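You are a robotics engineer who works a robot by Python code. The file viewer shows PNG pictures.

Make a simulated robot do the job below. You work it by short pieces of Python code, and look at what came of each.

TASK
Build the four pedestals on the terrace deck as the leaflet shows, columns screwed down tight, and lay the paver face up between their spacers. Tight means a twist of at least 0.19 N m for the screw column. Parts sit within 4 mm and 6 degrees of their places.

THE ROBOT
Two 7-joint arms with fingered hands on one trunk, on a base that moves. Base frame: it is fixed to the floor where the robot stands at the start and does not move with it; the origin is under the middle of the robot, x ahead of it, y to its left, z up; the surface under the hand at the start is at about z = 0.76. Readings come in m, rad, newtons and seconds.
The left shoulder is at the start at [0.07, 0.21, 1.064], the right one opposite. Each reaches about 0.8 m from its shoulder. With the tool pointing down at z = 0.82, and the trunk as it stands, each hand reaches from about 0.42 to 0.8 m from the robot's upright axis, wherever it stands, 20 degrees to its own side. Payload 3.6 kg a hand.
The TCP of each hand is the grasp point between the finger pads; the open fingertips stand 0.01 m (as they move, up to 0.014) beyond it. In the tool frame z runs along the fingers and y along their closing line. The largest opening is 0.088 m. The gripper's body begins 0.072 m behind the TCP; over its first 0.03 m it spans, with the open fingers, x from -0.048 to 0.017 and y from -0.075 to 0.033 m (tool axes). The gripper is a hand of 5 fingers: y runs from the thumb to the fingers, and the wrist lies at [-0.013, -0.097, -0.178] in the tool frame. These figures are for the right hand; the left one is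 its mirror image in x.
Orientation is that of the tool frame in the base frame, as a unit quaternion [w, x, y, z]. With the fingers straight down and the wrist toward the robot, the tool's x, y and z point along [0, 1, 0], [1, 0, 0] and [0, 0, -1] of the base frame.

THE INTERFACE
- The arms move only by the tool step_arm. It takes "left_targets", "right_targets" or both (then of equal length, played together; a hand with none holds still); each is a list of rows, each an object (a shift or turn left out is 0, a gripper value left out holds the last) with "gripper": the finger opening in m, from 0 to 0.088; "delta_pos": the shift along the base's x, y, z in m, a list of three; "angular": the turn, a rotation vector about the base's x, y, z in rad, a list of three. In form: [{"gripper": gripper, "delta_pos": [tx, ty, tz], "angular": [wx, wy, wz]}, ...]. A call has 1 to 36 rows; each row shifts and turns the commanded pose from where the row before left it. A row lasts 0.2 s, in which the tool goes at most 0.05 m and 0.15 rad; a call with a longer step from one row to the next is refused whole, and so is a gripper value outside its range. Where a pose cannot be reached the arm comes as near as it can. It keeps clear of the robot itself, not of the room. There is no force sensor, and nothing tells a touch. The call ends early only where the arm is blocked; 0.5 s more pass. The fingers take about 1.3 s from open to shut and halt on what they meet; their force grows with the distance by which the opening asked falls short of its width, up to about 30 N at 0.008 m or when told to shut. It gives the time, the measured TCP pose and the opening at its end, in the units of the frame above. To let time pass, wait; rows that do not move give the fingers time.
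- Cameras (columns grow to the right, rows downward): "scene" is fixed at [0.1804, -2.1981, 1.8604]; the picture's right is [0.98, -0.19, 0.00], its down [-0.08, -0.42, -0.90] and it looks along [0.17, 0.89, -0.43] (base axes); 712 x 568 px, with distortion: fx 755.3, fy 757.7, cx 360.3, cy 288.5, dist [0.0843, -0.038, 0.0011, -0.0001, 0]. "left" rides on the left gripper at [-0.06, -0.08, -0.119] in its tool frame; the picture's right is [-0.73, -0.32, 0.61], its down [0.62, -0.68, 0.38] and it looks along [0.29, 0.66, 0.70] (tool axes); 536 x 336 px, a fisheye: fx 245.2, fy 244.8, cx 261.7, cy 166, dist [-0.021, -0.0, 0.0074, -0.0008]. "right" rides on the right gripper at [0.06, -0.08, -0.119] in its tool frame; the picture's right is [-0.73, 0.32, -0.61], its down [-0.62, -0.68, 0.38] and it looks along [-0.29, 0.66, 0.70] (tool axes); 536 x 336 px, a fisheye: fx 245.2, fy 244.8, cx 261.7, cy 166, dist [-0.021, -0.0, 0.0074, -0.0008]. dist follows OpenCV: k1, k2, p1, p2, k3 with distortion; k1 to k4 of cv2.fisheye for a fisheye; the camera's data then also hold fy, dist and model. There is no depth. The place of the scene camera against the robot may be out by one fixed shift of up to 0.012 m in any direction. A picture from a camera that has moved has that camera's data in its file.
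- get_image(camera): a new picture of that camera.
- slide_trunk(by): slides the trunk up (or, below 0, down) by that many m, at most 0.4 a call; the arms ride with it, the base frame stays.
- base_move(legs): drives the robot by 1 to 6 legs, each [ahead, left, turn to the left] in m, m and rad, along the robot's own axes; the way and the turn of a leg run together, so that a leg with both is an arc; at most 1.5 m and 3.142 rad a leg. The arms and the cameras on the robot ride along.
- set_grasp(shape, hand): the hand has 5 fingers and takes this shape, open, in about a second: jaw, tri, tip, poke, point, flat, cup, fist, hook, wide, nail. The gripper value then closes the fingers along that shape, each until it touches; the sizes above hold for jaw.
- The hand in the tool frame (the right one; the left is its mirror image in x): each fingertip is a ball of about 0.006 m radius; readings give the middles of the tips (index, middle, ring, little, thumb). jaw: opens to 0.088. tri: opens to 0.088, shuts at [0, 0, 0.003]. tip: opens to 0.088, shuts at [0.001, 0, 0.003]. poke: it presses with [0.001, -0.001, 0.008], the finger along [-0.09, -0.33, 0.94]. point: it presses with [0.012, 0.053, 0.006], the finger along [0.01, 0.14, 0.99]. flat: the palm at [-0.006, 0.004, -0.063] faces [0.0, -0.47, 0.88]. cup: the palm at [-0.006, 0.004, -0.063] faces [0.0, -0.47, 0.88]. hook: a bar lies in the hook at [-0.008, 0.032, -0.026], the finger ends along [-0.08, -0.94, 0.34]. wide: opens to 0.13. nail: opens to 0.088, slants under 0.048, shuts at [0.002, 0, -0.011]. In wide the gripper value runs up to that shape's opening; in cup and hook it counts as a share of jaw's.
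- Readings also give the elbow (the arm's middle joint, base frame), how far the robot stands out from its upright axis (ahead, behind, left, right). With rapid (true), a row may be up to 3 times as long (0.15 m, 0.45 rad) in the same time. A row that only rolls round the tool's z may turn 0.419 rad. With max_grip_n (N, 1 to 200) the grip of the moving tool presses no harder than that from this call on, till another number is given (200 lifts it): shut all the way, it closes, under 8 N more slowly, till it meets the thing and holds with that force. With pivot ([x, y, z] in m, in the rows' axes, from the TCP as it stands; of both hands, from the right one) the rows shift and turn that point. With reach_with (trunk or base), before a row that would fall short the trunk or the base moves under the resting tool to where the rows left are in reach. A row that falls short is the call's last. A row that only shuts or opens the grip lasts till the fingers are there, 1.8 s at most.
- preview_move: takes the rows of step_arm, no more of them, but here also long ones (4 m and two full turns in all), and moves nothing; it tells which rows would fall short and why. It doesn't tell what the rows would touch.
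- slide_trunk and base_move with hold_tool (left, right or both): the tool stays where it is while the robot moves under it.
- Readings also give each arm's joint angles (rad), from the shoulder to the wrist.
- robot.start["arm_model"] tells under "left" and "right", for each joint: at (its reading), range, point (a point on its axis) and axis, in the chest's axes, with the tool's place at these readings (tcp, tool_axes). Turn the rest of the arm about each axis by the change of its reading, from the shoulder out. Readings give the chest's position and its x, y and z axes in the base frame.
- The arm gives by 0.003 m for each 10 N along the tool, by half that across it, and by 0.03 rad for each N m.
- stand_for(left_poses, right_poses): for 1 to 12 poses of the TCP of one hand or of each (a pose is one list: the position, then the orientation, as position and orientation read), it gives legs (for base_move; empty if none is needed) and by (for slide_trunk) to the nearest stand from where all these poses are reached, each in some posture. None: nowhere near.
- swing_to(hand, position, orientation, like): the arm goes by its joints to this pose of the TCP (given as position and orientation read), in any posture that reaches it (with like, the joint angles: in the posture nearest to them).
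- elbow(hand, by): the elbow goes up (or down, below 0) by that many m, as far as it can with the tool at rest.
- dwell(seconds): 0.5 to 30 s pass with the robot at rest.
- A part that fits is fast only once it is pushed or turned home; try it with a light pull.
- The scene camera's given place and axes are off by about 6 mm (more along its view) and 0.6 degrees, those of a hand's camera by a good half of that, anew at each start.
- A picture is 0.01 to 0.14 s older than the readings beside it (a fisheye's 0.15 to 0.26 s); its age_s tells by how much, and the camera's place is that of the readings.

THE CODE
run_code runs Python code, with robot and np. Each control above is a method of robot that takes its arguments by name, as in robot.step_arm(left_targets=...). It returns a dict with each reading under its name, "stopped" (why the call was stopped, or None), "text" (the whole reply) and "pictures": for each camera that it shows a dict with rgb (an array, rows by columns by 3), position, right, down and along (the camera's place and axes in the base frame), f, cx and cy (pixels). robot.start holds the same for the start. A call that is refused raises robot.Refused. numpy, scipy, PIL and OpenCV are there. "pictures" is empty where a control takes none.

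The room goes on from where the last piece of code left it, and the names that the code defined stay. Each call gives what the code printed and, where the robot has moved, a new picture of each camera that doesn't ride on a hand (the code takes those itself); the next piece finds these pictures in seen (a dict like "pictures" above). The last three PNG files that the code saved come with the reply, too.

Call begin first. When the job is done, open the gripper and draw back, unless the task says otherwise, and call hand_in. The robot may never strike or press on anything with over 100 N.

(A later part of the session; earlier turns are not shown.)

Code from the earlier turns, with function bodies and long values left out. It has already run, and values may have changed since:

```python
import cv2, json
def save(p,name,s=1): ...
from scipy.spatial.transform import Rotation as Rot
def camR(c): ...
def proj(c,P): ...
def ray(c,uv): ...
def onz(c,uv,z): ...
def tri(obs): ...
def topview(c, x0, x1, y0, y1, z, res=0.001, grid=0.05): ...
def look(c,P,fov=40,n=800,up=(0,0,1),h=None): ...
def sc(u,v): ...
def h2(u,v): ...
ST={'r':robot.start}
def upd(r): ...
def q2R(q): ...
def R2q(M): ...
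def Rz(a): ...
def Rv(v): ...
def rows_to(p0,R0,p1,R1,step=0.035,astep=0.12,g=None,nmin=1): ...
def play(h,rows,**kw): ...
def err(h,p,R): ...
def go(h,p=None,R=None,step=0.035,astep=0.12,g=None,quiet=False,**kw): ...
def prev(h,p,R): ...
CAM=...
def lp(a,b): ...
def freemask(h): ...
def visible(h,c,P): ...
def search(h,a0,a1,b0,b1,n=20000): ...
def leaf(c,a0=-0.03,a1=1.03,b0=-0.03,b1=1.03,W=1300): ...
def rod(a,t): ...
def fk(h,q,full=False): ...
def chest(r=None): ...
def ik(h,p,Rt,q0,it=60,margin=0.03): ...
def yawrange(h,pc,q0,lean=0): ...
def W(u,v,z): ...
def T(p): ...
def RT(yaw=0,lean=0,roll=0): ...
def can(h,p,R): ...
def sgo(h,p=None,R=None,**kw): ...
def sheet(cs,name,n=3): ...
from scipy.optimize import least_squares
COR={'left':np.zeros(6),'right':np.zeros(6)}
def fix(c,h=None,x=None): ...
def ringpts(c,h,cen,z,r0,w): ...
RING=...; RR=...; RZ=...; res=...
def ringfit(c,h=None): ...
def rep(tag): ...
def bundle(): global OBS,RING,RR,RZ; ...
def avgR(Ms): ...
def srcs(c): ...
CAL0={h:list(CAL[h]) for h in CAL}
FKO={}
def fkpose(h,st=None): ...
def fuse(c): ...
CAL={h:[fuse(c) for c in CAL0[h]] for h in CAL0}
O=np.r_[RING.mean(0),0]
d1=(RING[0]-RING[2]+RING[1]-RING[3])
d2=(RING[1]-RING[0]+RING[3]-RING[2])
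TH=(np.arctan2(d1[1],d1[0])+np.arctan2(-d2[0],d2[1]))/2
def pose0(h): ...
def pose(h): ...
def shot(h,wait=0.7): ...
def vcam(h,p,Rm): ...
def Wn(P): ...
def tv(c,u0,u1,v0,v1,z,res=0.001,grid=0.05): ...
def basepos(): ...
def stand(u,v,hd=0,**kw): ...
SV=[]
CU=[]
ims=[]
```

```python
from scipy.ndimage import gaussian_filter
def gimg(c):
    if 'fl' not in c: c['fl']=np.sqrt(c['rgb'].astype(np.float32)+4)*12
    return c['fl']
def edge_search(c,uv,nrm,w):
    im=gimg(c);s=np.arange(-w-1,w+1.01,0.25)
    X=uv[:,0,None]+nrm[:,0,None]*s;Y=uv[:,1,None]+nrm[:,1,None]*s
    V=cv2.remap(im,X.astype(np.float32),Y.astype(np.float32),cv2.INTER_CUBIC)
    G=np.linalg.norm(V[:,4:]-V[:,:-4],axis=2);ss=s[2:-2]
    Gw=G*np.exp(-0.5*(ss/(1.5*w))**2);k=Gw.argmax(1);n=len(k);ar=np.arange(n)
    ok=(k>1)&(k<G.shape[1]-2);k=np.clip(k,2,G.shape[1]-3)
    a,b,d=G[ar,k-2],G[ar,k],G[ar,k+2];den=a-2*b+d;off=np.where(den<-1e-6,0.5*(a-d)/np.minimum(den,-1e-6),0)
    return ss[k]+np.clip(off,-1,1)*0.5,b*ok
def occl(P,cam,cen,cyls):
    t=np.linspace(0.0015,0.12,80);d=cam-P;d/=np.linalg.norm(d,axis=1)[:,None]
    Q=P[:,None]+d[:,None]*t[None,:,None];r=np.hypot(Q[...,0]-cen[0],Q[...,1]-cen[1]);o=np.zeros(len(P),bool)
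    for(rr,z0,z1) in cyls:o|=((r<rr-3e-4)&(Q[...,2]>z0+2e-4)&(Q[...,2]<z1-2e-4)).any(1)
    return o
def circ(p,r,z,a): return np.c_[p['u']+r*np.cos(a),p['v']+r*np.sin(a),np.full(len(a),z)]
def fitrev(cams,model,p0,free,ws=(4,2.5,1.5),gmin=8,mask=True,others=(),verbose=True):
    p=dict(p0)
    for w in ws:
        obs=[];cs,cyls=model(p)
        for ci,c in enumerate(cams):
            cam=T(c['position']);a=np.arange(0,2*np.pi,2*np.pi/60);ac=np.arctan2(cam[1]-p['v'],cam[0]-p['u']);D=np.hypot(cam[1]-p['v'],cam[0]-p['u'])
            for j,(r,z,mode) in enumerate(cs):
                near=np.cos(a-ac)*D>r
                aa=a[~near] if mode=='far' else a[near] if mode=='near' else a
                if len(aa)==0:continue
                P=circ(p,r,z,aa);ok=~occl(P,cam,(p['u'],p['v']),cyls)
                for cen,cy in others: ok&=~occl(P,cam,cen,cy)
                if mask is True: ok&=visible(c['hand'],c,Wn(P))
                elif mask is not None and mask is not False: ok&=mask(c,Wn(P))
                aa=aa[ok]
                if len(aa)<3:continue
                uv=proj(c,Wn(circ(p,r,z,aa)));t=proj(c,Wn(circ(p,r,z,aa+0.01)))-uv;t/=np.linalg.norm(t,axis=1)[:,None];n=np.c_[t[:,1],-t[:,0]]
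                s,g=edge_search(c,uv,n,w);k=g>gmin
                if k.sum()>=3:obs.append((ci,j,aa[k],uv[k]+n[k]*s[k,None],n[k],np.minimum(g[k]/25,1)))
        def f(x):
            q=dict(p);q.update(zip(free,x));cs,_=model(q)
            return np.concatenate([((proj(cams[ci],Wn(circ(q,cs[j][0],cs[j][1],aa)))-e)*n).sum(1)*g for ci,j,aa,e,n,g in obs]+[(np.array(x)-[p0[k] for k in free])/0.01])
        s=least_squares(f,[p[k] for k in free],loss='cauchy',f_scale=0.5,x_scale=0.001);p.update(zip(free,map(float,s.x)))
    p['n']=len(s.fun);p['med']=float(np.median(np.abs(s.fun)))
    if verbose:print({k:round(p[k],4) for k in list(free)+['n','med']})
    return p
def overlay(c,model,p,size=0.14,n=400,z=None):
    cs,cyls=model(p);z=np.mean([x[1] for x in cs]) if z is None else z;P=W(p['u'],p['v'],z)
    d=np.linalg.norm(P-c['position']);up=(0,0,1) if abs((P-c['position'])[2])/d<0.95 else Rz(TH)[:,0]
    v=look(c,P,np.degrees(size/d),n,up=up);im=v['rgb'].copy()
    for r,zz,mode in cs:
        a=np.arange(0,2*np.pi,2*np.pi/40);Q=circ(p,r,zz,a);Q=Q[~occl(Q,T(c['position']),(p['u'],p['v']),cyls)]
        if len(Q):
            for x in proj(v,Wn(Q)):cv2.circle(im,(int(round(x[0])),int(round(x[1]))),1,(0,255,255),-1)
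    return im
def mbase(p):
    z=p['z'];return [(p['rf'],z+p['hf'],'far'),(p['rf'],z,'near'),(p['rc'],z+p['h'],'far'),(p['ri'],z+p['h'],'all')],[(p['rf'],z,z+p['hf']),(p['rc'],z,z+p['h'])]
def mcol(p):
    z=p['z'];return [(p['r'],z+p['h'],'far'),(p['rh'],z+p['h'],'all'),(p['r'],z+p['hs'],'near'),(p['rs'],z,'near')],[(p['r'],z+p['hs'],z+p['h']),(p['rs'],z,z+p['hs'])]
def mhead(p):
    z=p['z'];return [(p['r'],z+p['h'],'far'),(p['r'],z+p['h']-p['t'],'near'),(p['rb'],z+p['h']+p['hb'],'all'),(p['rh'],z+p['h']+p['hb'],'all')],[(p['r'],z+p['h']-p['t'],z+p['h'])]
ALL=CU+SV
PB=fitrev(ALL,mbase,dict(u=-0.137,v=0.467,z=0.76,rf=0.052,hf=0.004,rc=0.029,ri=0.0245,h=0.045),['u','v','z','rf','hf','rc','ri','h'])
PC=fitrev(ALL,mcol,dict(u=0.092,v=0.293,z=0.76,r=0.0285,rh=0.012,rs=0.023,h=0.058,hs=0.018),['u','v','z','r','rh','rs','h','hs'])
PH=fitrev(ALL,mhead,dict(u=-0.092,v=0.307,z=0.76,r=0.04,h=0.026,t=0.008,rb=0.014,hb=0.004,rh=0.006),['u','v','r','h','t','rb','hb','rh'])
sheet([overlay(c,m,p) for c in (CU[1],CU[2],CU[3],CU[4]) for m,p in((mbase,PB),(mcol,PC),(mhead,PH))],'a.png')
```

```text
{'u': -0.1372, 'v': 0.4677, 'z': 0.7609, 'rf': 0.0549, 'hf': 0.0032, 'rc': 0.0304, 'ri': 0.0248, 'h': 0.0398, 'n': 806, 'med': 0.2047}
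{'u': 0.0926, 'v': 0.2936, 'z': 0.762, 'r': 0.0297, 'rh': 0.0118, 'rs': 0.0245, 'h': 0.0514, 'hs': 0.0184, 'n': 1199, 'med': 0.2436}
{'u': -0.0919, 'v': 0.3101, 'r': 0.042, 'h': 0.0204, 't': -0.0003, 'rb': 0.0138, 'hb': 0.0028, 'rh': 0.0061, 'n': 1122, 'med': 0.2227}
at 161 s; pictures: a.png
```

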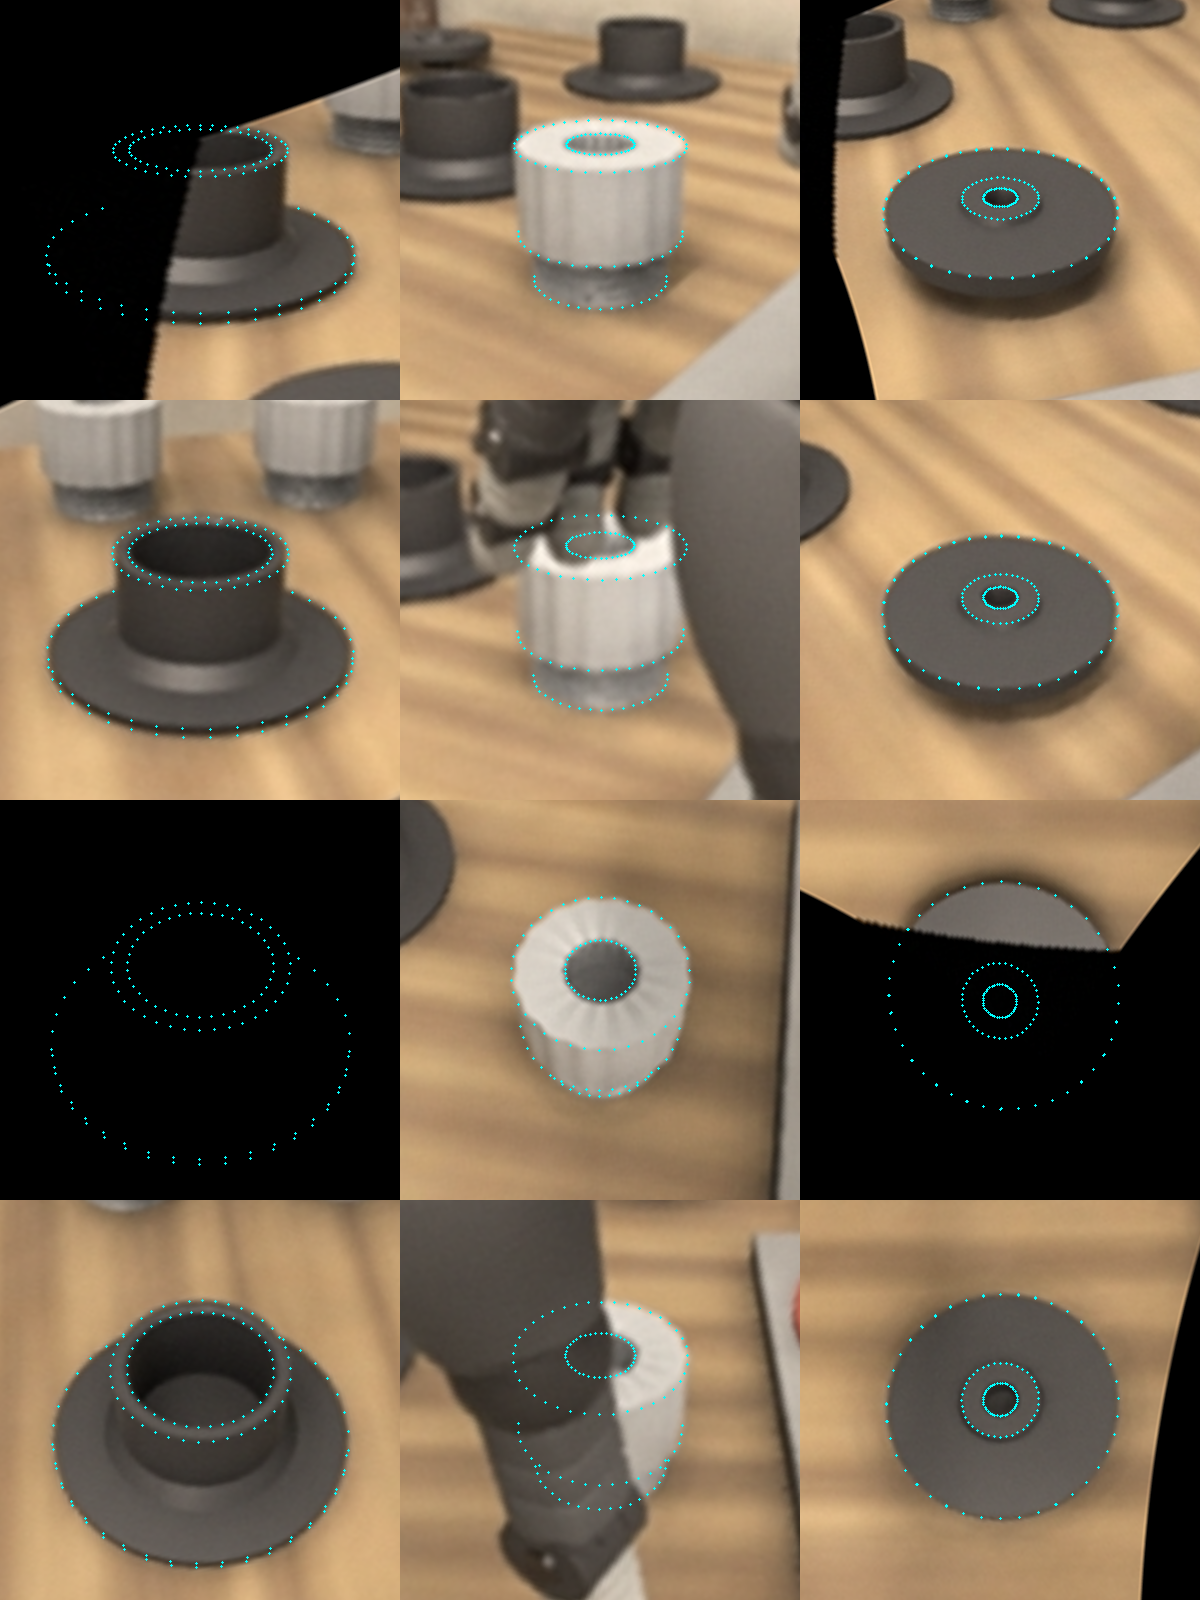

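```python
PB0=dict(PB,z=0.761);PC0=dict(PC,z=0.762);PH0=dict(PH,t=0.008)
ALLL=ALL+CAL['left']+CAL['right']
def near(cams,u,v,dmax=0.55): return [c for c in cams if np.linalg.norm(W(u,v,0.78)-c['position'])<dmax]
BASES=[fitrev(near(ALL,u,v,0.62),mbase,dict(PB0,u=u,v=v),['u','v']) for u,v in[(-0.137,0.467),(0.075,0.596),(0.155,0.427),(0.345,0.45)]]
COLS=[fitrev(near(ALL,u,v),mcol,dict(PC0,u=u,v=v),['u','v']) for u,v in[(-0.138,0.62),(-0.047,0.612),(0.0926,0.2936)]]
HEADS=[fitrev(near(ALL,u,v,0.62),mhead,dict(PH0,u=u,v=v),['u','v']) for u,v in[(-0.092,0.31),(0.305,0.275),(0.305,0.603)]]
def mring(p): return [(p['ri'],p['z']+p['h'],'near'),(p['ri'],p['z'],'far'),(p['ro'],p['z']+p['h'],'far'),(p['ro'],p['z'],'near')],[]
for u,v in((-0.1524,0.1524),(-0.1524,-0.1524)):
    PR=fitrev(near(ALLL,u,v,0.33),mring,dict(u=u,v=v,z=0.778,h=0.005,ri=0.056,ro=0.062),['u','v','z','h','ri','ro'],ws=(2.5,1.5,1.5))
PR=dict(PR,v=0.1524)
ims=[overlay(SV[0],mbase,p) for p in BASES]+[overlay(SV[0],mcol,p) for p in COLS]+[overlay(CU[3],mhead,p) for p in HEADS[1:]]+[overlay(c,mring,PR,0.16) for c in CU[:3]]
sheet(ims,'a.png',4)
```

```text
{'u': -0.1372, 'v': 0.4677, 'n': 802, 'med': 0.2033}
{'u': 0.0755, 'v': 0.5971, 'n': 1261, 'med': 0.2632}
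{'u': 0.1573, 'v': 0.4273, 'n': 1409, 'med': 0.2841}
{'u': 0.3548, 'v': 0.4486, 'n': 817, 'med': 0.3402}
{'u': -0.1341, 'v': 0.6182, 'n': 241, 'med': 0.4641}
{'u': -0.0487, 'v': 0.6124, 'n': 868, 'med': 0.1839}
{'u': 0.0927, 'v': 0.2936, 'n': 1065, 'med': 0.2371}
{'u': -0.0919, 'v': 0.31, 'n': 1090, 'med': 0.2354}
{'u': 0.3166, 'v': 0.2692, 'n': 428, 'med': 0.4429}
{'u': 0.3114, 'v': 0.6058, 'n': 515, 'med': 0.1845}
{'u': -0.1522, 'v': 0.1526, 'z': 0.7796, 'h': 0.0024, 'ri': 0.0555, 'ro': 0.0633, 'n': 1001, 'med': 0.1595}
{'u': -0.1524, 'v': -0.1523, 'z': 0.7797, 'h': 0.0029, 'ri': 0.0557, 'ro': 0.0631, 'n': 846, 'med': 0.2594}
at 161 s; pictures: a.png
```

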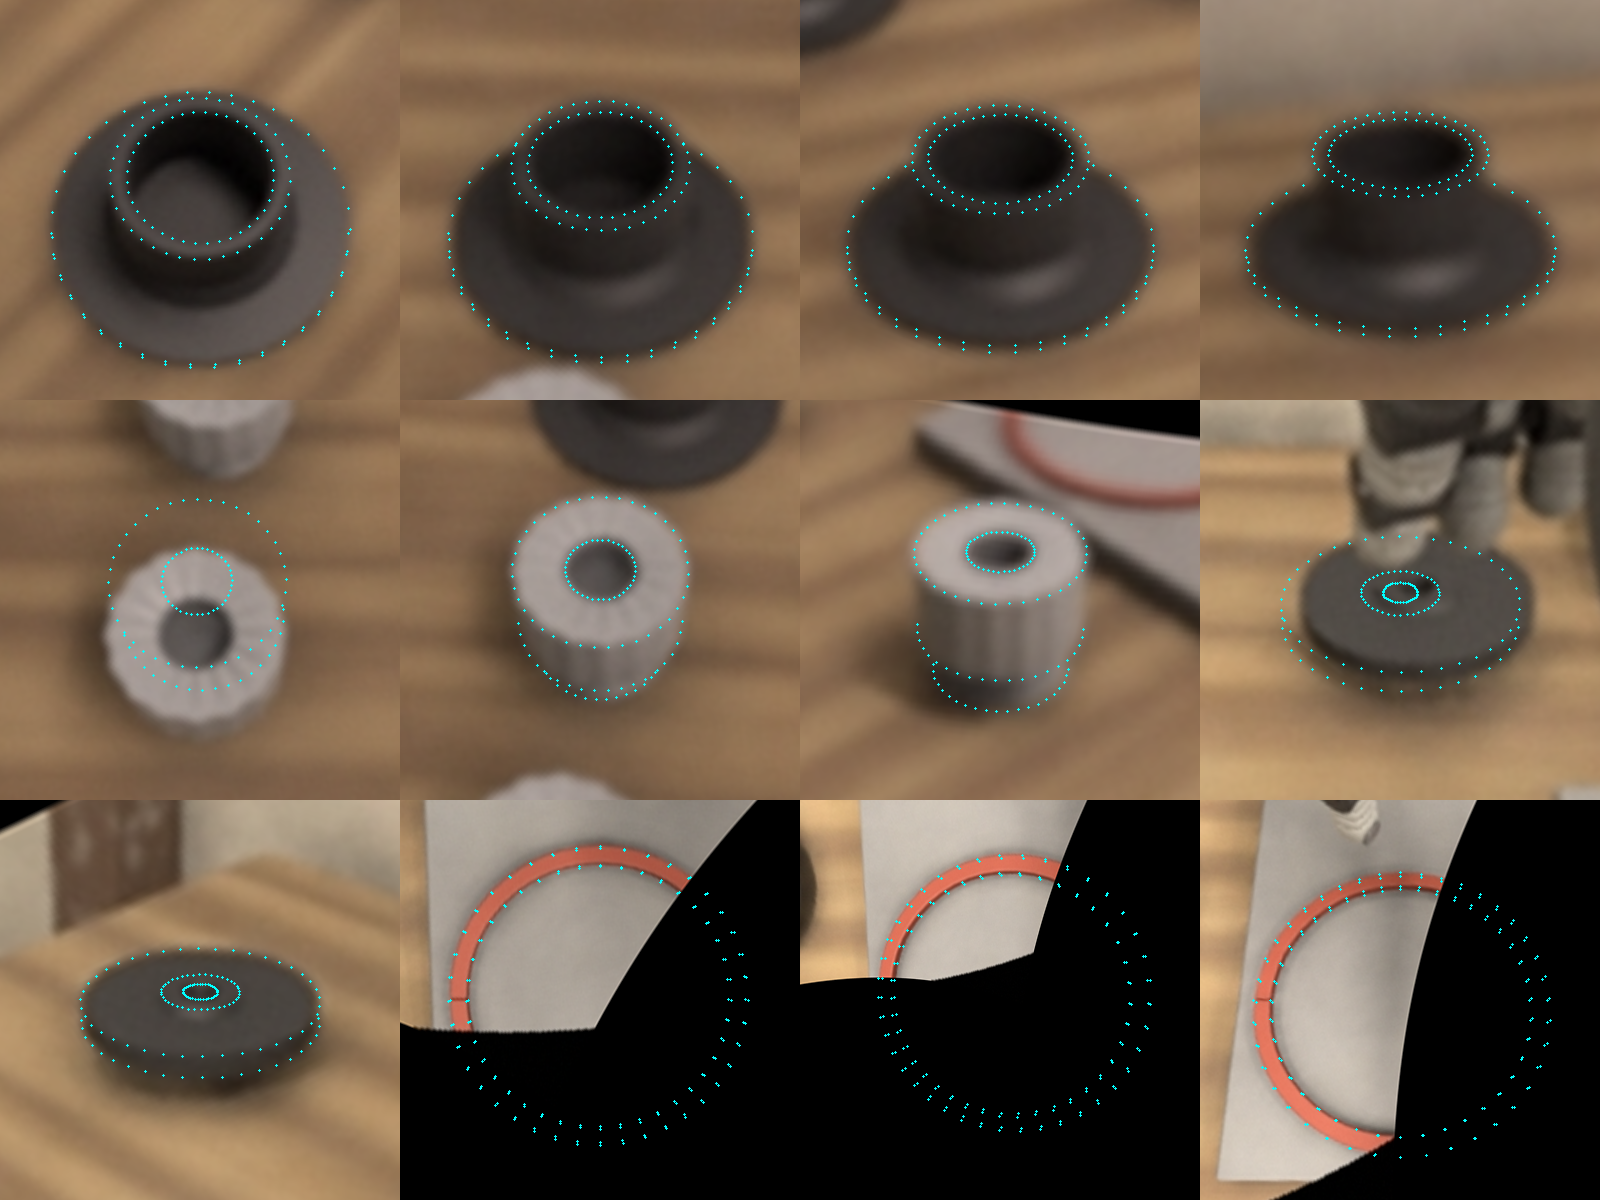

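```python
COLS[0]=fitrev(near(ALL,-0.15,0.62),mcol,dict(PC0,u=-0.151,v=0.619),['u','v'])
HEADS[1]=fitrev(near(ALL,0.32,0.26,0.62),mhead,dict(PH0,u=0.325,v=0.262),['u','v'])
ZD=0.7795
PED={'FL':(0.1524,0.1524),'FR':(0.1524,-0.1524),'NL':(-0.1524,0.1524),'NR':(-0.1524,-0.1524)}
def rel(f,l,z): 
    x,y,a=ST['r']['robot x, y, heading'];return np.array([x,y,0])+Rz(a)@np.array([f,l,z])
def park(h,z=1.02):
    s_=1 if h=='left' else -1
    return sgo(h,rel(0.47,s_*0.36,z),RT(0,8))
def tpos(h): return T(pose(h)[0])
def fine(h,p,Rm=None,tol=0.0007,n=3,**kw):
    Rm=pose(h)[1] if Rm is None else Rm
    for i in range(n):
        upd(robot.dwell(seconds=0.5));e,w=err(h,p,Rm)
        if np.linalg.norm(e)<tol and np.linalg.norm(w)<0.005:break
        play(h,[dict(delta_pos=(0.8*e).tolist(),angular=(0.8*w).tolist())],**kw)
    else: upd(robot.dwell(seconds=0.5));e,w=err(h,p,Rm)
    print('fine',h,tpos(h),np.round(e*1e3,1),np.round(np.degrees(w),2))
def grip(h,g,f=None,n=1):
    kw={} if f is None else dict(max_grip_n=f)
    r=play(h,[dict(gripper=float(g))]*n,**kw);upd(robot.dwell(seconds=0.5));r=ST['r']
    print('grip',r[h+'_grip_width'],np.array(r[h+'_fingertips']).round(4).tolist());return r
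def dz(h,d,step=0.02,**kw):
    n=int(np.ceil(abs(d)/step-1e-9));return play(h,[dict(delta_pos=[0,0,d/n])]*n,**kw)
sgo('right',W(-0.1,0.1,1.0),RT(10,8));park('right')
r=upd(robot.set_grasp(shape='tri',hand='left'));print(r['left_fingertips'],r['left_grip_width'])
b=BASES[0]
sgo('left',W(b['u'],b['v'],0.87),RT(-10))
c=shot('left');save(c,'a.png',2)
p=fitrev([c],mbase,b,['u','v'])
```

```text
{'u': -0.1525, 'v': 0.6188, 'n': 589, 'med': 0.1653}
{'u': 0.3215, 'v': 0.2635, 'n': 605, 'med': 0.2319}
right at [0.3719 0.0789 1.0005] err mm [-2.2 -0.3 -0.5] deg [-0.  -0.4 -0.5] grip 0.0876 t 162.9
right at [ 0.3314 -0.1049  1.017 ] err mm [-0.6 -3.1  3. ] deg [-0.   0.4  0.1] grip 0.0876 t 164.6
[[-0.0071, 0.0489, 0.0017], [0.007, 0.0495, 0.0028], [0.0214, -0.0061, -0.0436], [0.0313, -0.0081, -0.0468], [-0.0005, -0.0503, 0.0005]] 0.0864
left at [0.2253 0.4147 0.8712] err mm [-1.1  3.6 -1.2] deg [-0.   0.1 -0.2] grip 0.0864 t 168.6
{'u': -0.1374, 'v': 0.4676, 'n': 121, 'med': 0.1588}
at 169 s; pictures: scene, a.png
```

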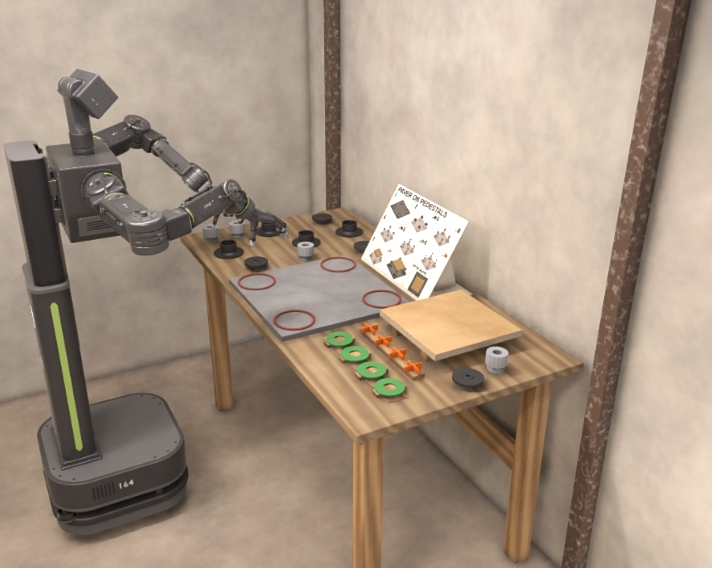

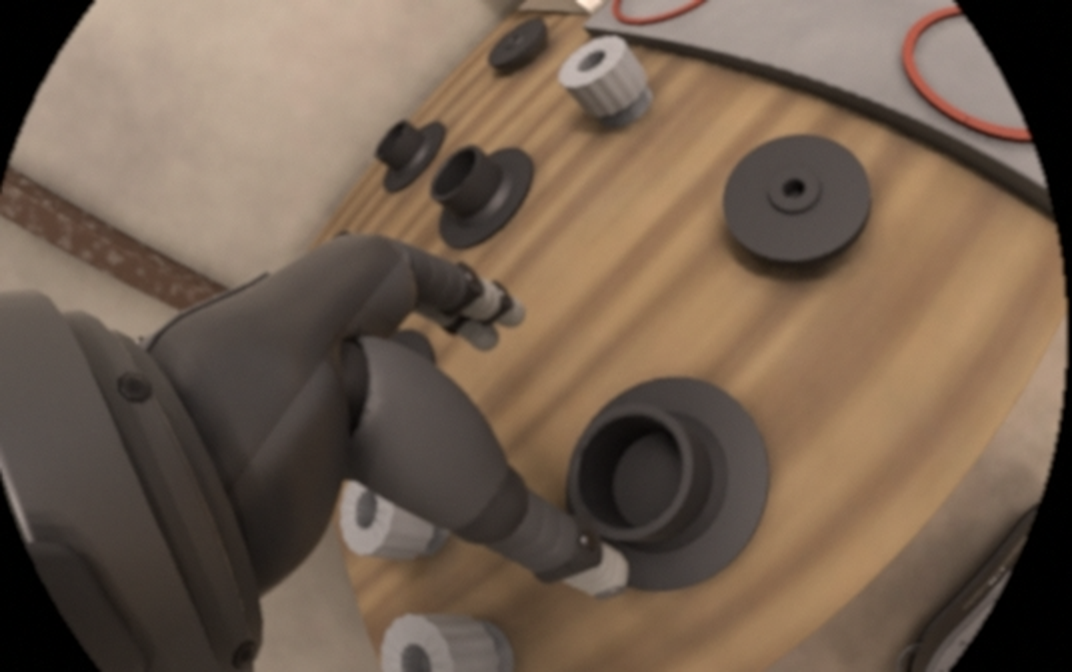

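```python
P=W(b['u'],b['v'],0.788)
go('left',W(b['u'],b['v'],0.82),RT(-10))
go('left',P,RT(-10),step=0.012);fine('left',P,RT(-10))
c0=shot('left')
grip('left',0.0,12)
c1=shot('left');print(tpos('left'))
dz('left',0.05,0.012)
c2=shot('left');print(tpos('left'),ST['r']['left_grip_width'])
save(np.hstack([c0['rgb'],c1['rgb'],c2['rgb']]),'a.png');save(c2,'b.png',2)
```

```text
left at [0.2236 0.4208 0.8179] err mm [ 0.6 -2.4  2.1] deg [-0.  -0.1 -0.3] grip 0.0864 t 170.1
left at [0.2225 0.4178 0.7887] err mm [ 1.7  0.5 -0.7] deg [-0.  -0.2  0.2] grip 0.0864 t 171.2
fine left [-0.1371  0.4676  0.7873] [-0.1  0.   0.7] [ 0.03 -0.24 -0.25]
grip 0.0 [[-0.0072, 0.0, 0.0027], [0.0083, -0.0001, 0.0024], [0.0216, -0.0061, -0.0509], [0.0311, -0.0059, -0.056], [-0.0005, -0.002, 0.001]]
[-0.1371  0.4676  0.7873]
[-0.1376  0.4672  0.8384] 0.0
at 183 s; pictures: scene, a.png, b.png
```

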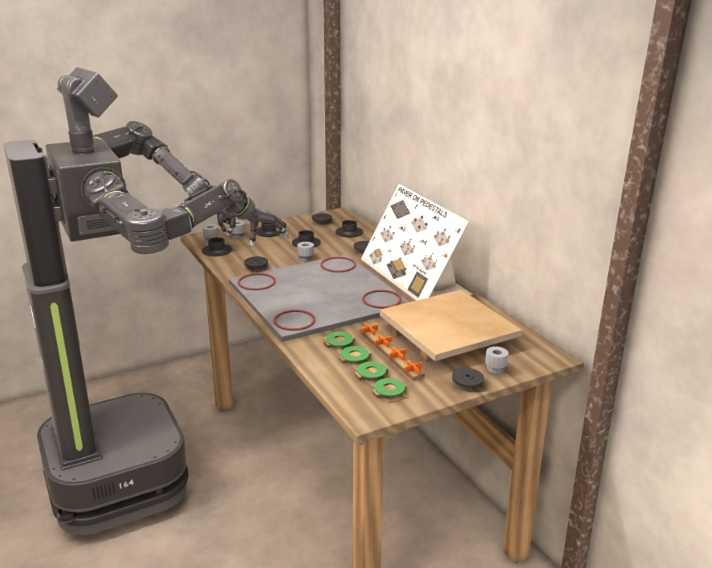

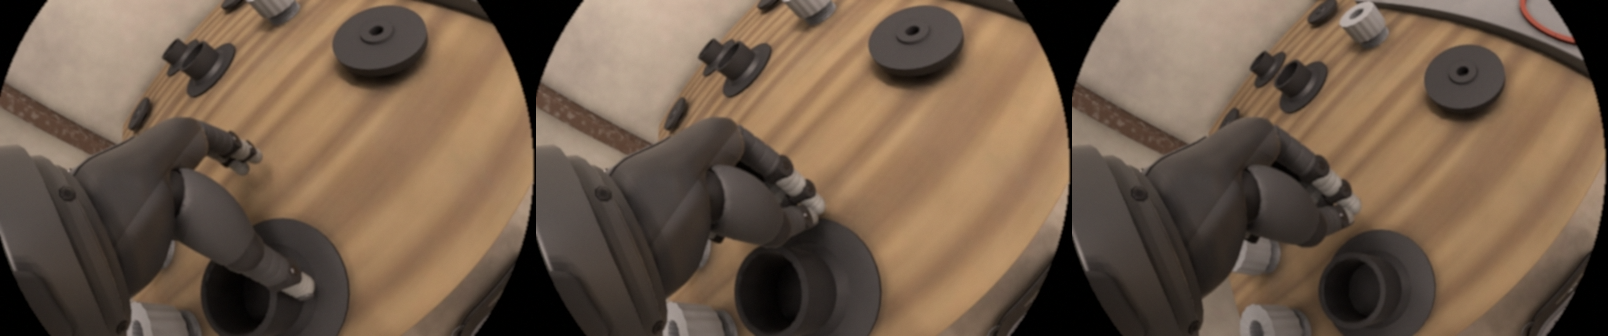

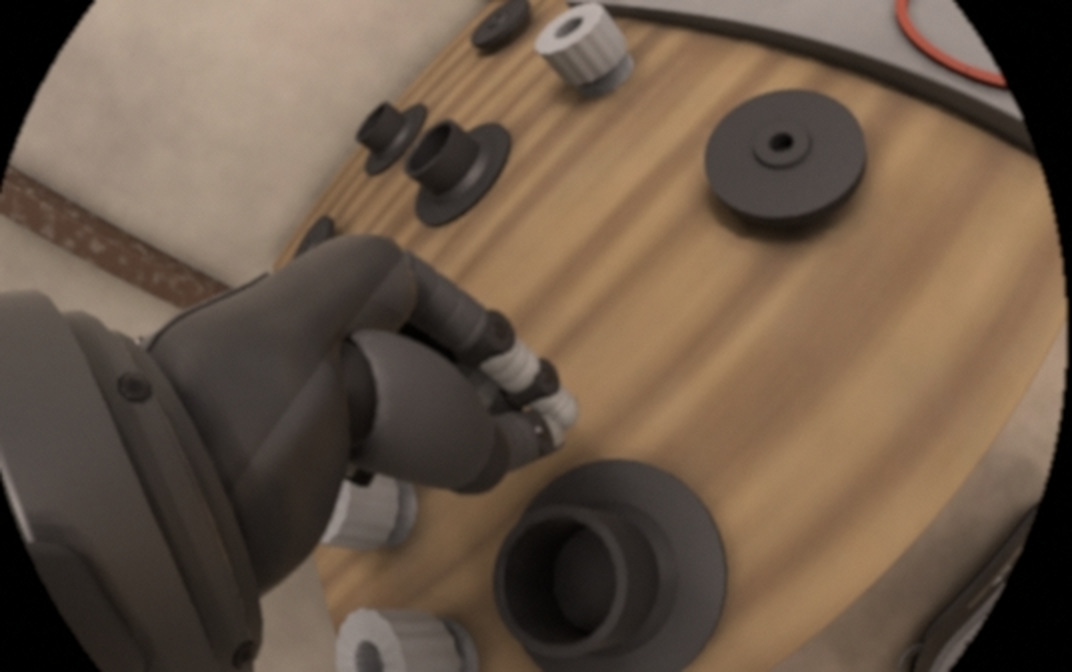

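```python
for c in (c0,c1,c2):
    g=T(onz(c,{id(c0):[240,295],id(c1):[232,290],id(c2):[281,288]}[id(c)],0.801));print(g)
    p=fitrev([c],mbase,dict(b,u=g[0],v=g[1]),['u','v'],ws=(6,4,2.5,1.5))
BASES[0]=p
dz('left',0.06,0.03)
grip('left',0.088)
sgo('left',W(-0.12,0.36,0.93),RT(0))
ok=sgo('right',W(-0.05,0.16,0.88),RT(35,30))
cr=shot('right');save(cr,'a.png',2)
v=look(cr,pose('left')[0]+[0,0,0.04],45,900);save(v,'b.png')
print(T(cr['position']),tpos('left'))
```

```text
[-0.1735  0.5042  0.801 ]
{'u': -0.1703, 'v': 0.5083, 'n': 66, 'med': 0.3419}
[-0.1677  0.5078  0.801 ]
{'u': -0.1681, 'v': 0.5098, 'n': 68, 'med': 0.2507}
[-0.1678  0.5062  0.801 ]
{'u': -0.1676, 'v': 0.5102, 'n': 70, 'med': 0.1211}
grip 0.087 [[-0.0073, 0.0452, 0.0036], [0.0071, 0.0503, 0.0028], [0.0206, -0.0049, -0.0471], [0.0298, -0.0071, -0.0526], [-0.0004, -0.051, 0.0005]]
left at [0.2733 0.3205 0.9315] err mm [-0.5  0.3 -1.5] deg [-0.4  0.3  0.2] grip 0.087 t 186.6
right at [0.4001 0.1492 0.8822] err mm [-0.6  1.7 -2.2] deg [-0.1 -0.2 -0.2] grip 0.0876 t 189.2
[-0.1915  0.1316  0.9464] [-0.1202  0.3594  0.931 ]
at 190 s; pictures: scene, a.png, b.png
```

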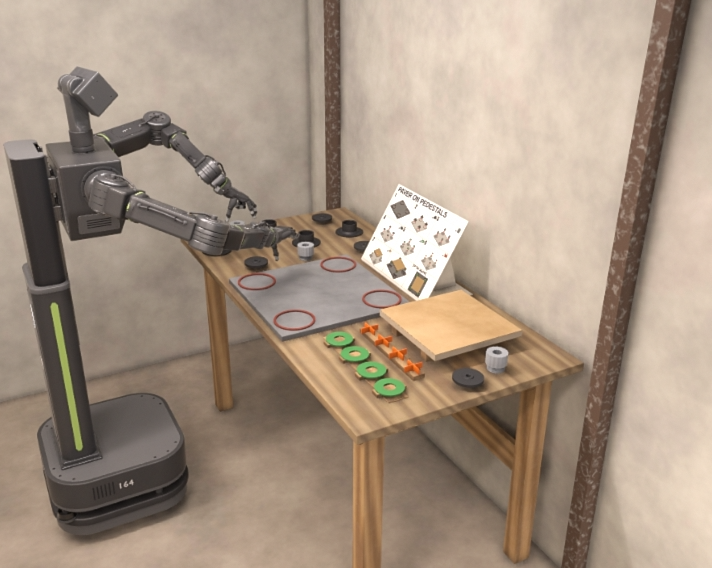

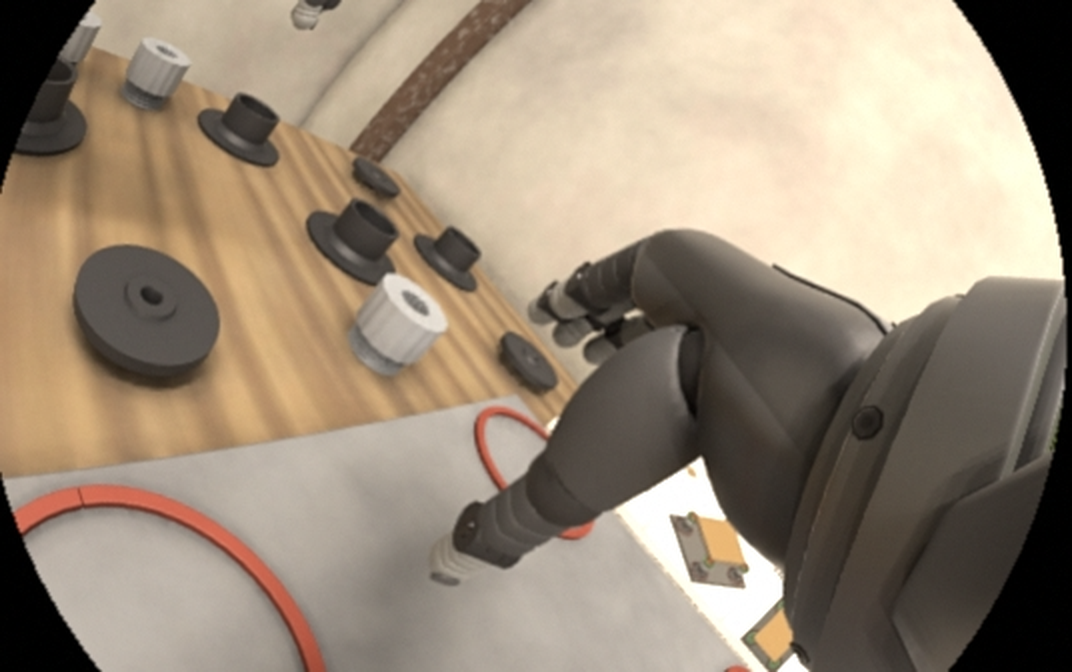

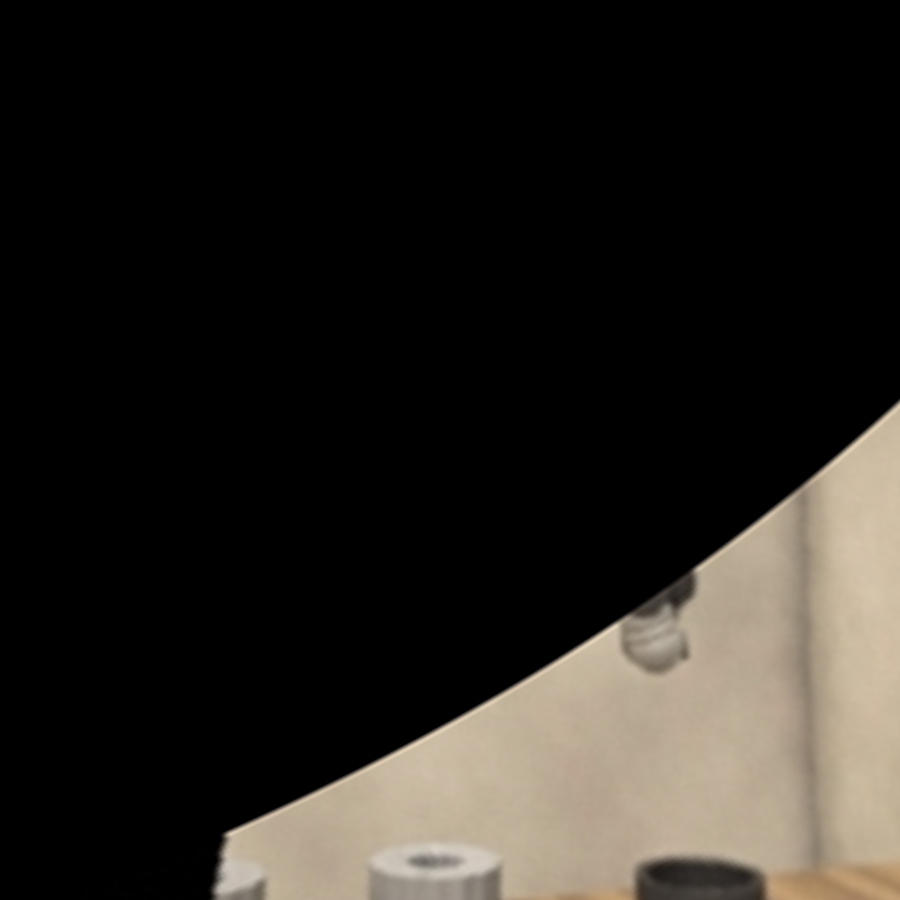

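```python
sgo('right',W(-0.05,0.13,0.88),RT(38,30))
sgo('left',W(-0.01,0.38,0.87),RT(-35))
cr=shot('right')
def toolview(c,h,x=0.0,res=0.0002,half=0.09):
    p,Rm=pose(h);ys=np.arange(-half,half,res);zs=np.arange(-0.13,0.04,res)
    Z,Y=np.meshgrid(zs,ys,indexing='ij');P=p+np.stack([np.full_like(Y,x),Y,Z],-1)@Rm.T
    uv=proj(c,P).astype(np.float32);im=cv2.remap(np.ascontiguousarray(c['rgb']),uv[...,0],uv[...,1],cv2.INTER_CUBIC)
    for y in np.arange(-0.08,0.081,0.01):
        for z in np.arange(-0.12,0.031,0.01):cv2.drawMarker(im,(int((y+half)/res),int((z+0.13)/res)),(0,255,255) if abs(y)>1e-6 and abs(z)>1e-6 else (255,0,0),cv2.MARKER_CROSS,5,1)
    return im
save(cr,'a.png',2);save(toolview(cr,'left'),'b.png')
```

```text
right at [0.409  0.1222 0.8796] err mm [-0.6 -0.   0.4] deg [-0.1 -0.3  0.1] grip 0.0876 t 190.7
left at [0.3701 0.3727 0.8685] err mm [1.7 0.  1.5] deg [-0.  -0.4  0.1] grip 0.087 t 192.6
at 193 s; pictures: scene, a.png, b.png
```

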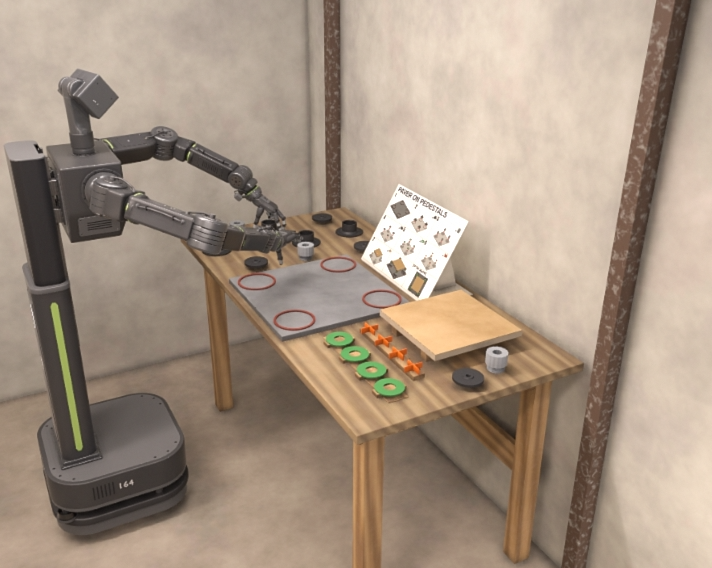

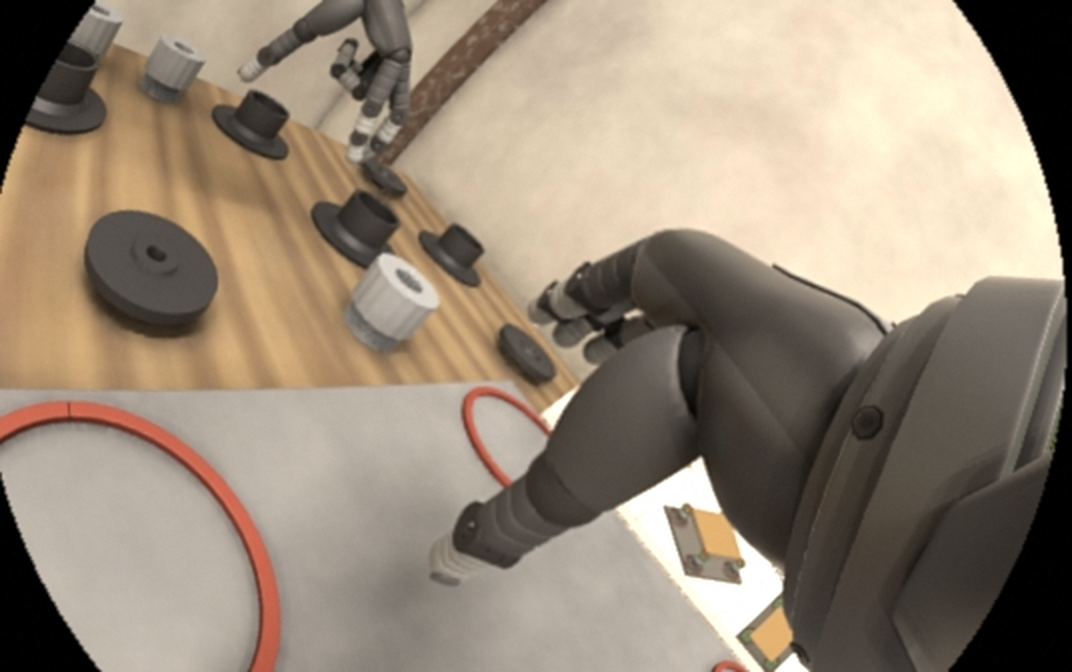

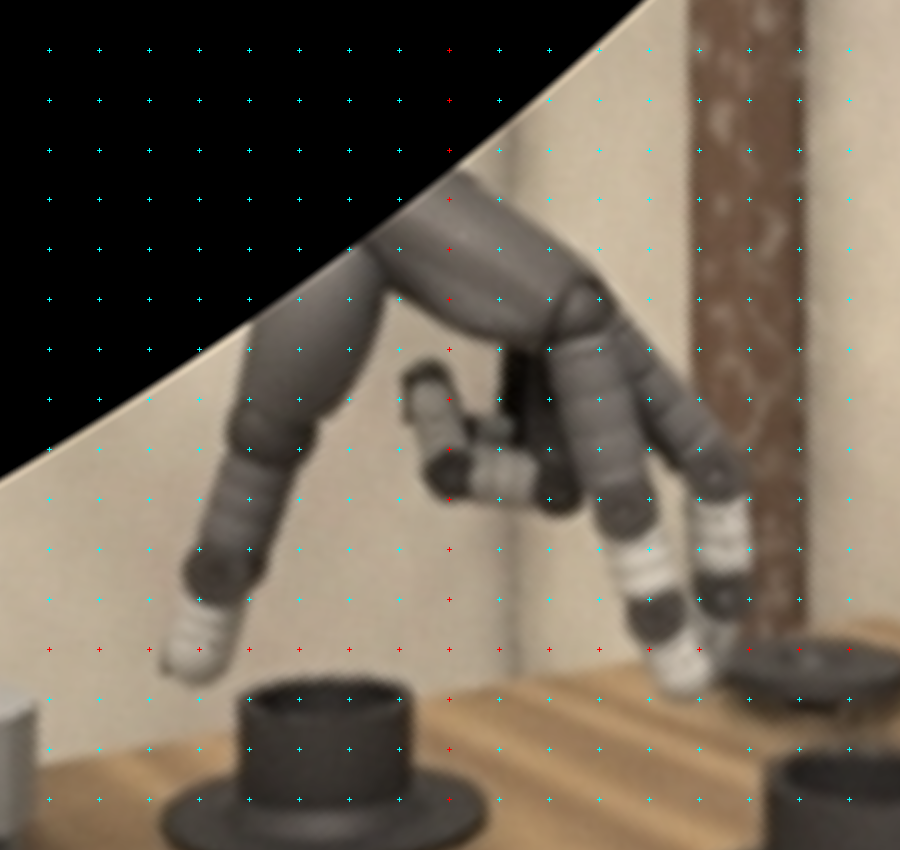

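```python
for c in(c0,c1,c2):print(c['state']['clock'],c['state']['left_joint angles'],c['state']['left_fingertips'],c['state']['chest position'])
print(c0['state']['text'])
sgo('left',W(-0.1,0.42,0.96),RT(-10));sgo('right',W(-0.12,0.10,0.96),RT(20,15))
stand(-0.46,0.25)
b=BASES[2]
sgo('left',W(b['u'],b['v'],0.87),RT(-20))
sgo('right',W(0.06,0.17,0.88),RT(42,30))
cr=shot('right');cl=shot('left')
b=BASES[2]=fitrev([cl,cr],mbase,b,['u','v'])
save(np.hstack([cr['rgb'],cl['rgb']]),'a.png',1.5)
```

```text
175.5 [1.471, 0.805, -2.101, 1.847, 0.532, -0.789, 1.478] [[-0.0071, 0.0489, 0.0017], [0.007, 0.0495, 0.0028], [0.0215, -0.0061, -0.0459], [0.0316, -0.006, -0.0517], [0.0, -0.0511, 0.0014]] [-0.2228, 0.1001, 1.163]
180.3 [1.471, 0.805, -2.101, 1.847, 0.532, -0.789, 1.478] [[-0.0072, 0.0, 0.0027], [0.0083, -0.0001, 0.0024], [0.021, -0.0048, -0.0543], [0.0314, -0.0046, -0.059], [-0.0013, -0.0018, 0.0009]] [-0.2228, 0.1001, 1.163]
182.5 [1.583, 0.859, -2.077, 1.95, 0.661, -0.855, 1.395] [[-0.0072, 0.0, 0.0027], [0.0083, -0.0001, 0.0024], [0.0207, -0.0036, -0.0551], [0.0314, -0.0046, -0.059], [-0.0013, -0.0018, 0.0009]] [-0.2228, 0.1001, 1.163]
clock: 175.5
left_position: [0.2243, 0.4185, 0.7877]
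left_orientation: [-0.001, 0.658, 0.753, -0.002]
left_grip_width: 0.0864
left_shape: tri
left_fingertips: [[-0.0071, 0.0489, 0.0017], [0.007, 0.0495, 0.0028], [0.0215, -0.0061, -0.0459], [0.0316, -0.006, -0.0517], [0.0, -0.0511, 0.0014]]
left_joint angles: [1.471, 0.805, -2.101, 1.847, 0.532, -0.789, 1.478]
left_elbow: [-0.057, 0.5837, 1.1264]
right_position: [0.3302, -0.1067, 1.0175]
right_orientation: [0.044, 0.591, 0.803, 0.058]
right_grip_width: 0.0876
right_shape: jaw
right_fingertips: [[0.0053, 0.0497, 0.0019], [-0.0089, 0.0497, 0.0031], [-0.0239, 0.0508, -0.0002], [-0.0355, 0.0475, -0.0166], [0.0001, -0.0499, 0.0013]]
right_joint angles: [1.997, 1.574, -1.939, 2.203, 1.087, -0.995, 0.761]
right_elbow: [0.0174, -0.3692, 1.1654]
trunk travel left (down, up): [-0.699, 0.241]
robot x, y, heading: [-0.2229, 0.1014, 0.292]
stands out: [0.587, 0.267, 0.49, 0.583]
chest position: [-0.2228, 0.1001, 1.163]
chest axes: [[0.9586, 0.2848, -0.0012], [-0.2848, 0.9586, 0.0003], [0.0012, 0.0, 1.0]]
left at [0.2719 0.3851 0.9586] err mm [ 2.  -1.1  1.4] deg [ 0.1 -0.  -0.3] grip 0.087 t 194.6
right at [0.3467 0.0725 0.9558] err mm [3.9 0.2 4.2] deg [ 0.2 -0.  -0.1] grip 0.0876 t 196.1
base [-0.456  0.251 -0.677]
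left at [0.5188 0.4645 0.8715] err mm [-1.5  3.4 -1.5] deg [-0.1  0.1 -0.1] grip 0.087 t 200.1
right at [0.5043 0.1928 0.8798] err mm [-2.9  0.5  0.2] deg [ 0.2 -0.1  0.1] grip 0.0876 t 201.7
{'u': 0.1569, 'v': 0.4264, 'n': 255, 'med': 0.2715}
at 203 s; pictures: scene, a.png
```

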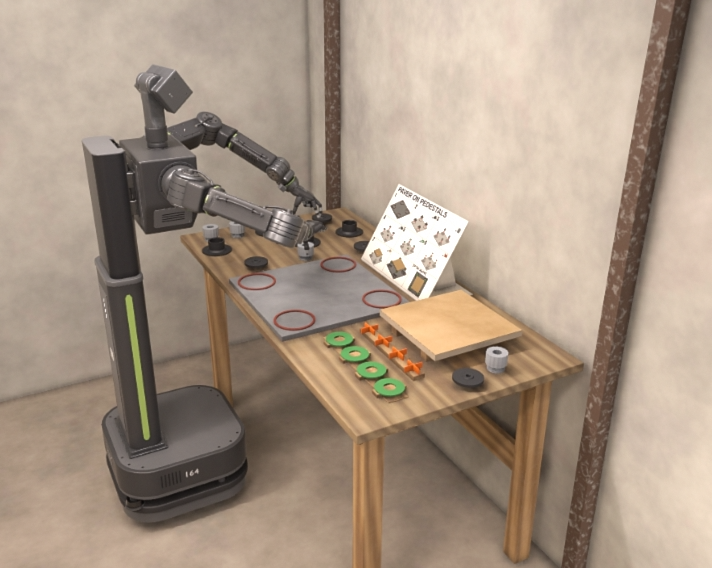

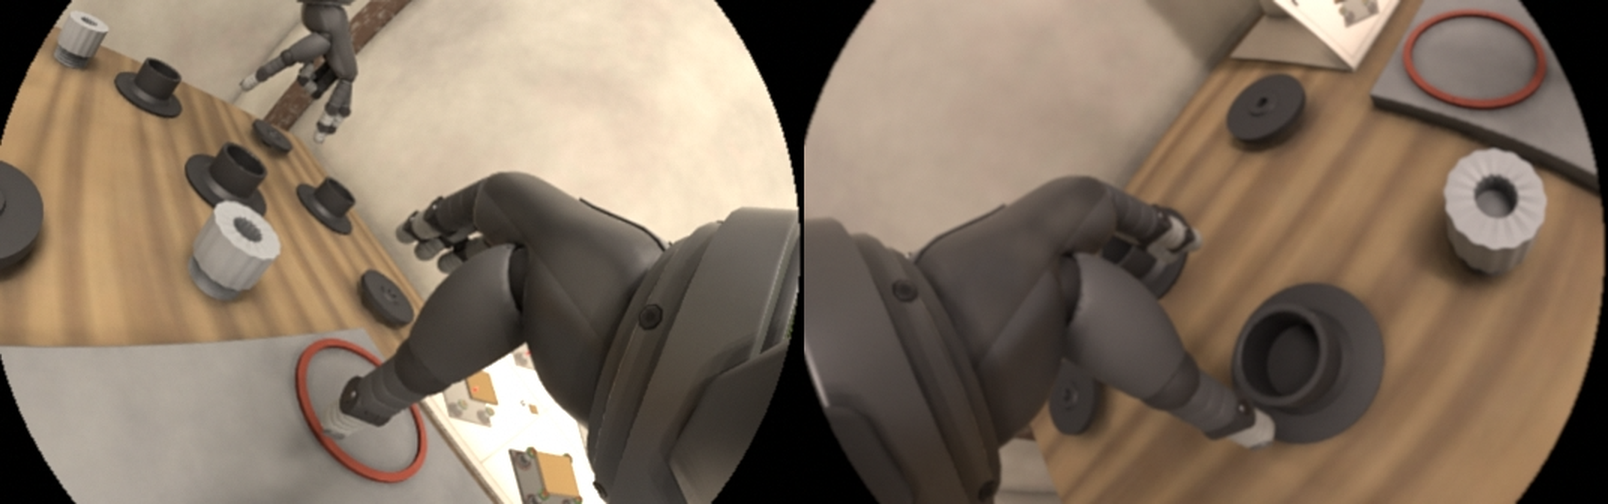

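```python
Rm=RT(-20)
go('left',W(b['u'],b['v'],0.83),Rm);fine('left',W(b['u'],b['v'],0.83),Rm)
ims=[]
for z in (0.82,0.81,0.803,0.798,0.793,0.788):
    dz('left',z-tpos('left')[2],0.005)
    cr=shot('right');cl=shot('left',0)
    p=fitrev([cl,cr],mbase,b,['u','v'],verbose=False)
    print(z,tpos('left'),round(p['u']-b['u'],4),round(p['v']-b['v'],4),p['med'],ST['r']['left_fingertips'])
    ims.append(look(cr,W(b['u'],b['v'],0.81),26,500)['rgb'])
    if np.hypot(p['u']-b['u'],p['v']-b['v'])>0.003:break
sheet(ims,'a.png');save(cl,'b.png',2)
```

```text
left at [0.5162 0.4682 0.8292] err mm [ 1.  -1.2  0.8] deg [ 0.  -0.   0.4] grip 0.087 t 204.2
fine left [0.1568 0.4277 0.8308] [ 0.5 -1.1 -0.8] [ 0.18  0.25 -0.16]
0.82 [0.1568 0.4269 0.82  ] -0.0007 -0.0007 0.3284433185948601 [[-0.0073, 0.0452, 0.0036], [0.0071, 0.0503, 0.0028], [0.0206, -0.0049, -0.0471], [0.0298, -0.0071, -0.0526], [-0.0004, -0.051, 0.0005]]
0.81 [0.1571 0.4276 0.81  ] -0.0001 -0.0005 0.3650115995994369 [[-0.0073, 0.0452, 0.0036], [0.0071, 0.0503, 0.0028], [0.0206, -0.0049, -0.0471], [0.0298, -0.0071, -0.0526], [-0.0004, -0.051, 0.0005]]
0.803 [0.1577 0.429  0.8028] -0.0002 0.0005 0.3875221357960387 [[-0.0073, 0.0452, 0.0036], [0.0071, 0.0503, 0.0028], [0.0206, -0.0049, -0.0471], [0.0298, -0.0071, -0.0526], [-0.0004, -0.051, 0.0005]]
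0.798 [0.1567 0.4289 0.7989] -0.0001 0.0002 0.3552703362053346 [[-0.0073, 0.0452, 0.0036], [0.0071, 0.0503, 0.0028], [0.0206, -0.0049, -0.0471], [0.0298, -0.0071, -0.0526], [-0.0004, -0.051, 0.0005]]
0.793 [0.1584 0.4283 0.7929] 0.0 0.0005 0.3798661623764231 [[-0.0073, 0.0452, 0.0036], [0.0071, 0.0503, 0.0028], [0.0206, -0.0049, -0.0471], [0.0298, -0.0071, -0.0526], [-0.0004, -0.051, 0.0005]]
0.788 [0.1575 0.4274 0.7887] 0.0003 0.0001 0.46480514971253334 [[-0.0073, 0.0452, 0.0036], [0.0071, 0.0503, 0.0028], [0.0206, -0.0049, -0.0471], [0.0298, -0.0071, -0.0526], [-0.0004, -0.051, 0.0005]]
at 217 s; pictures: scene, a.png, b.png
```

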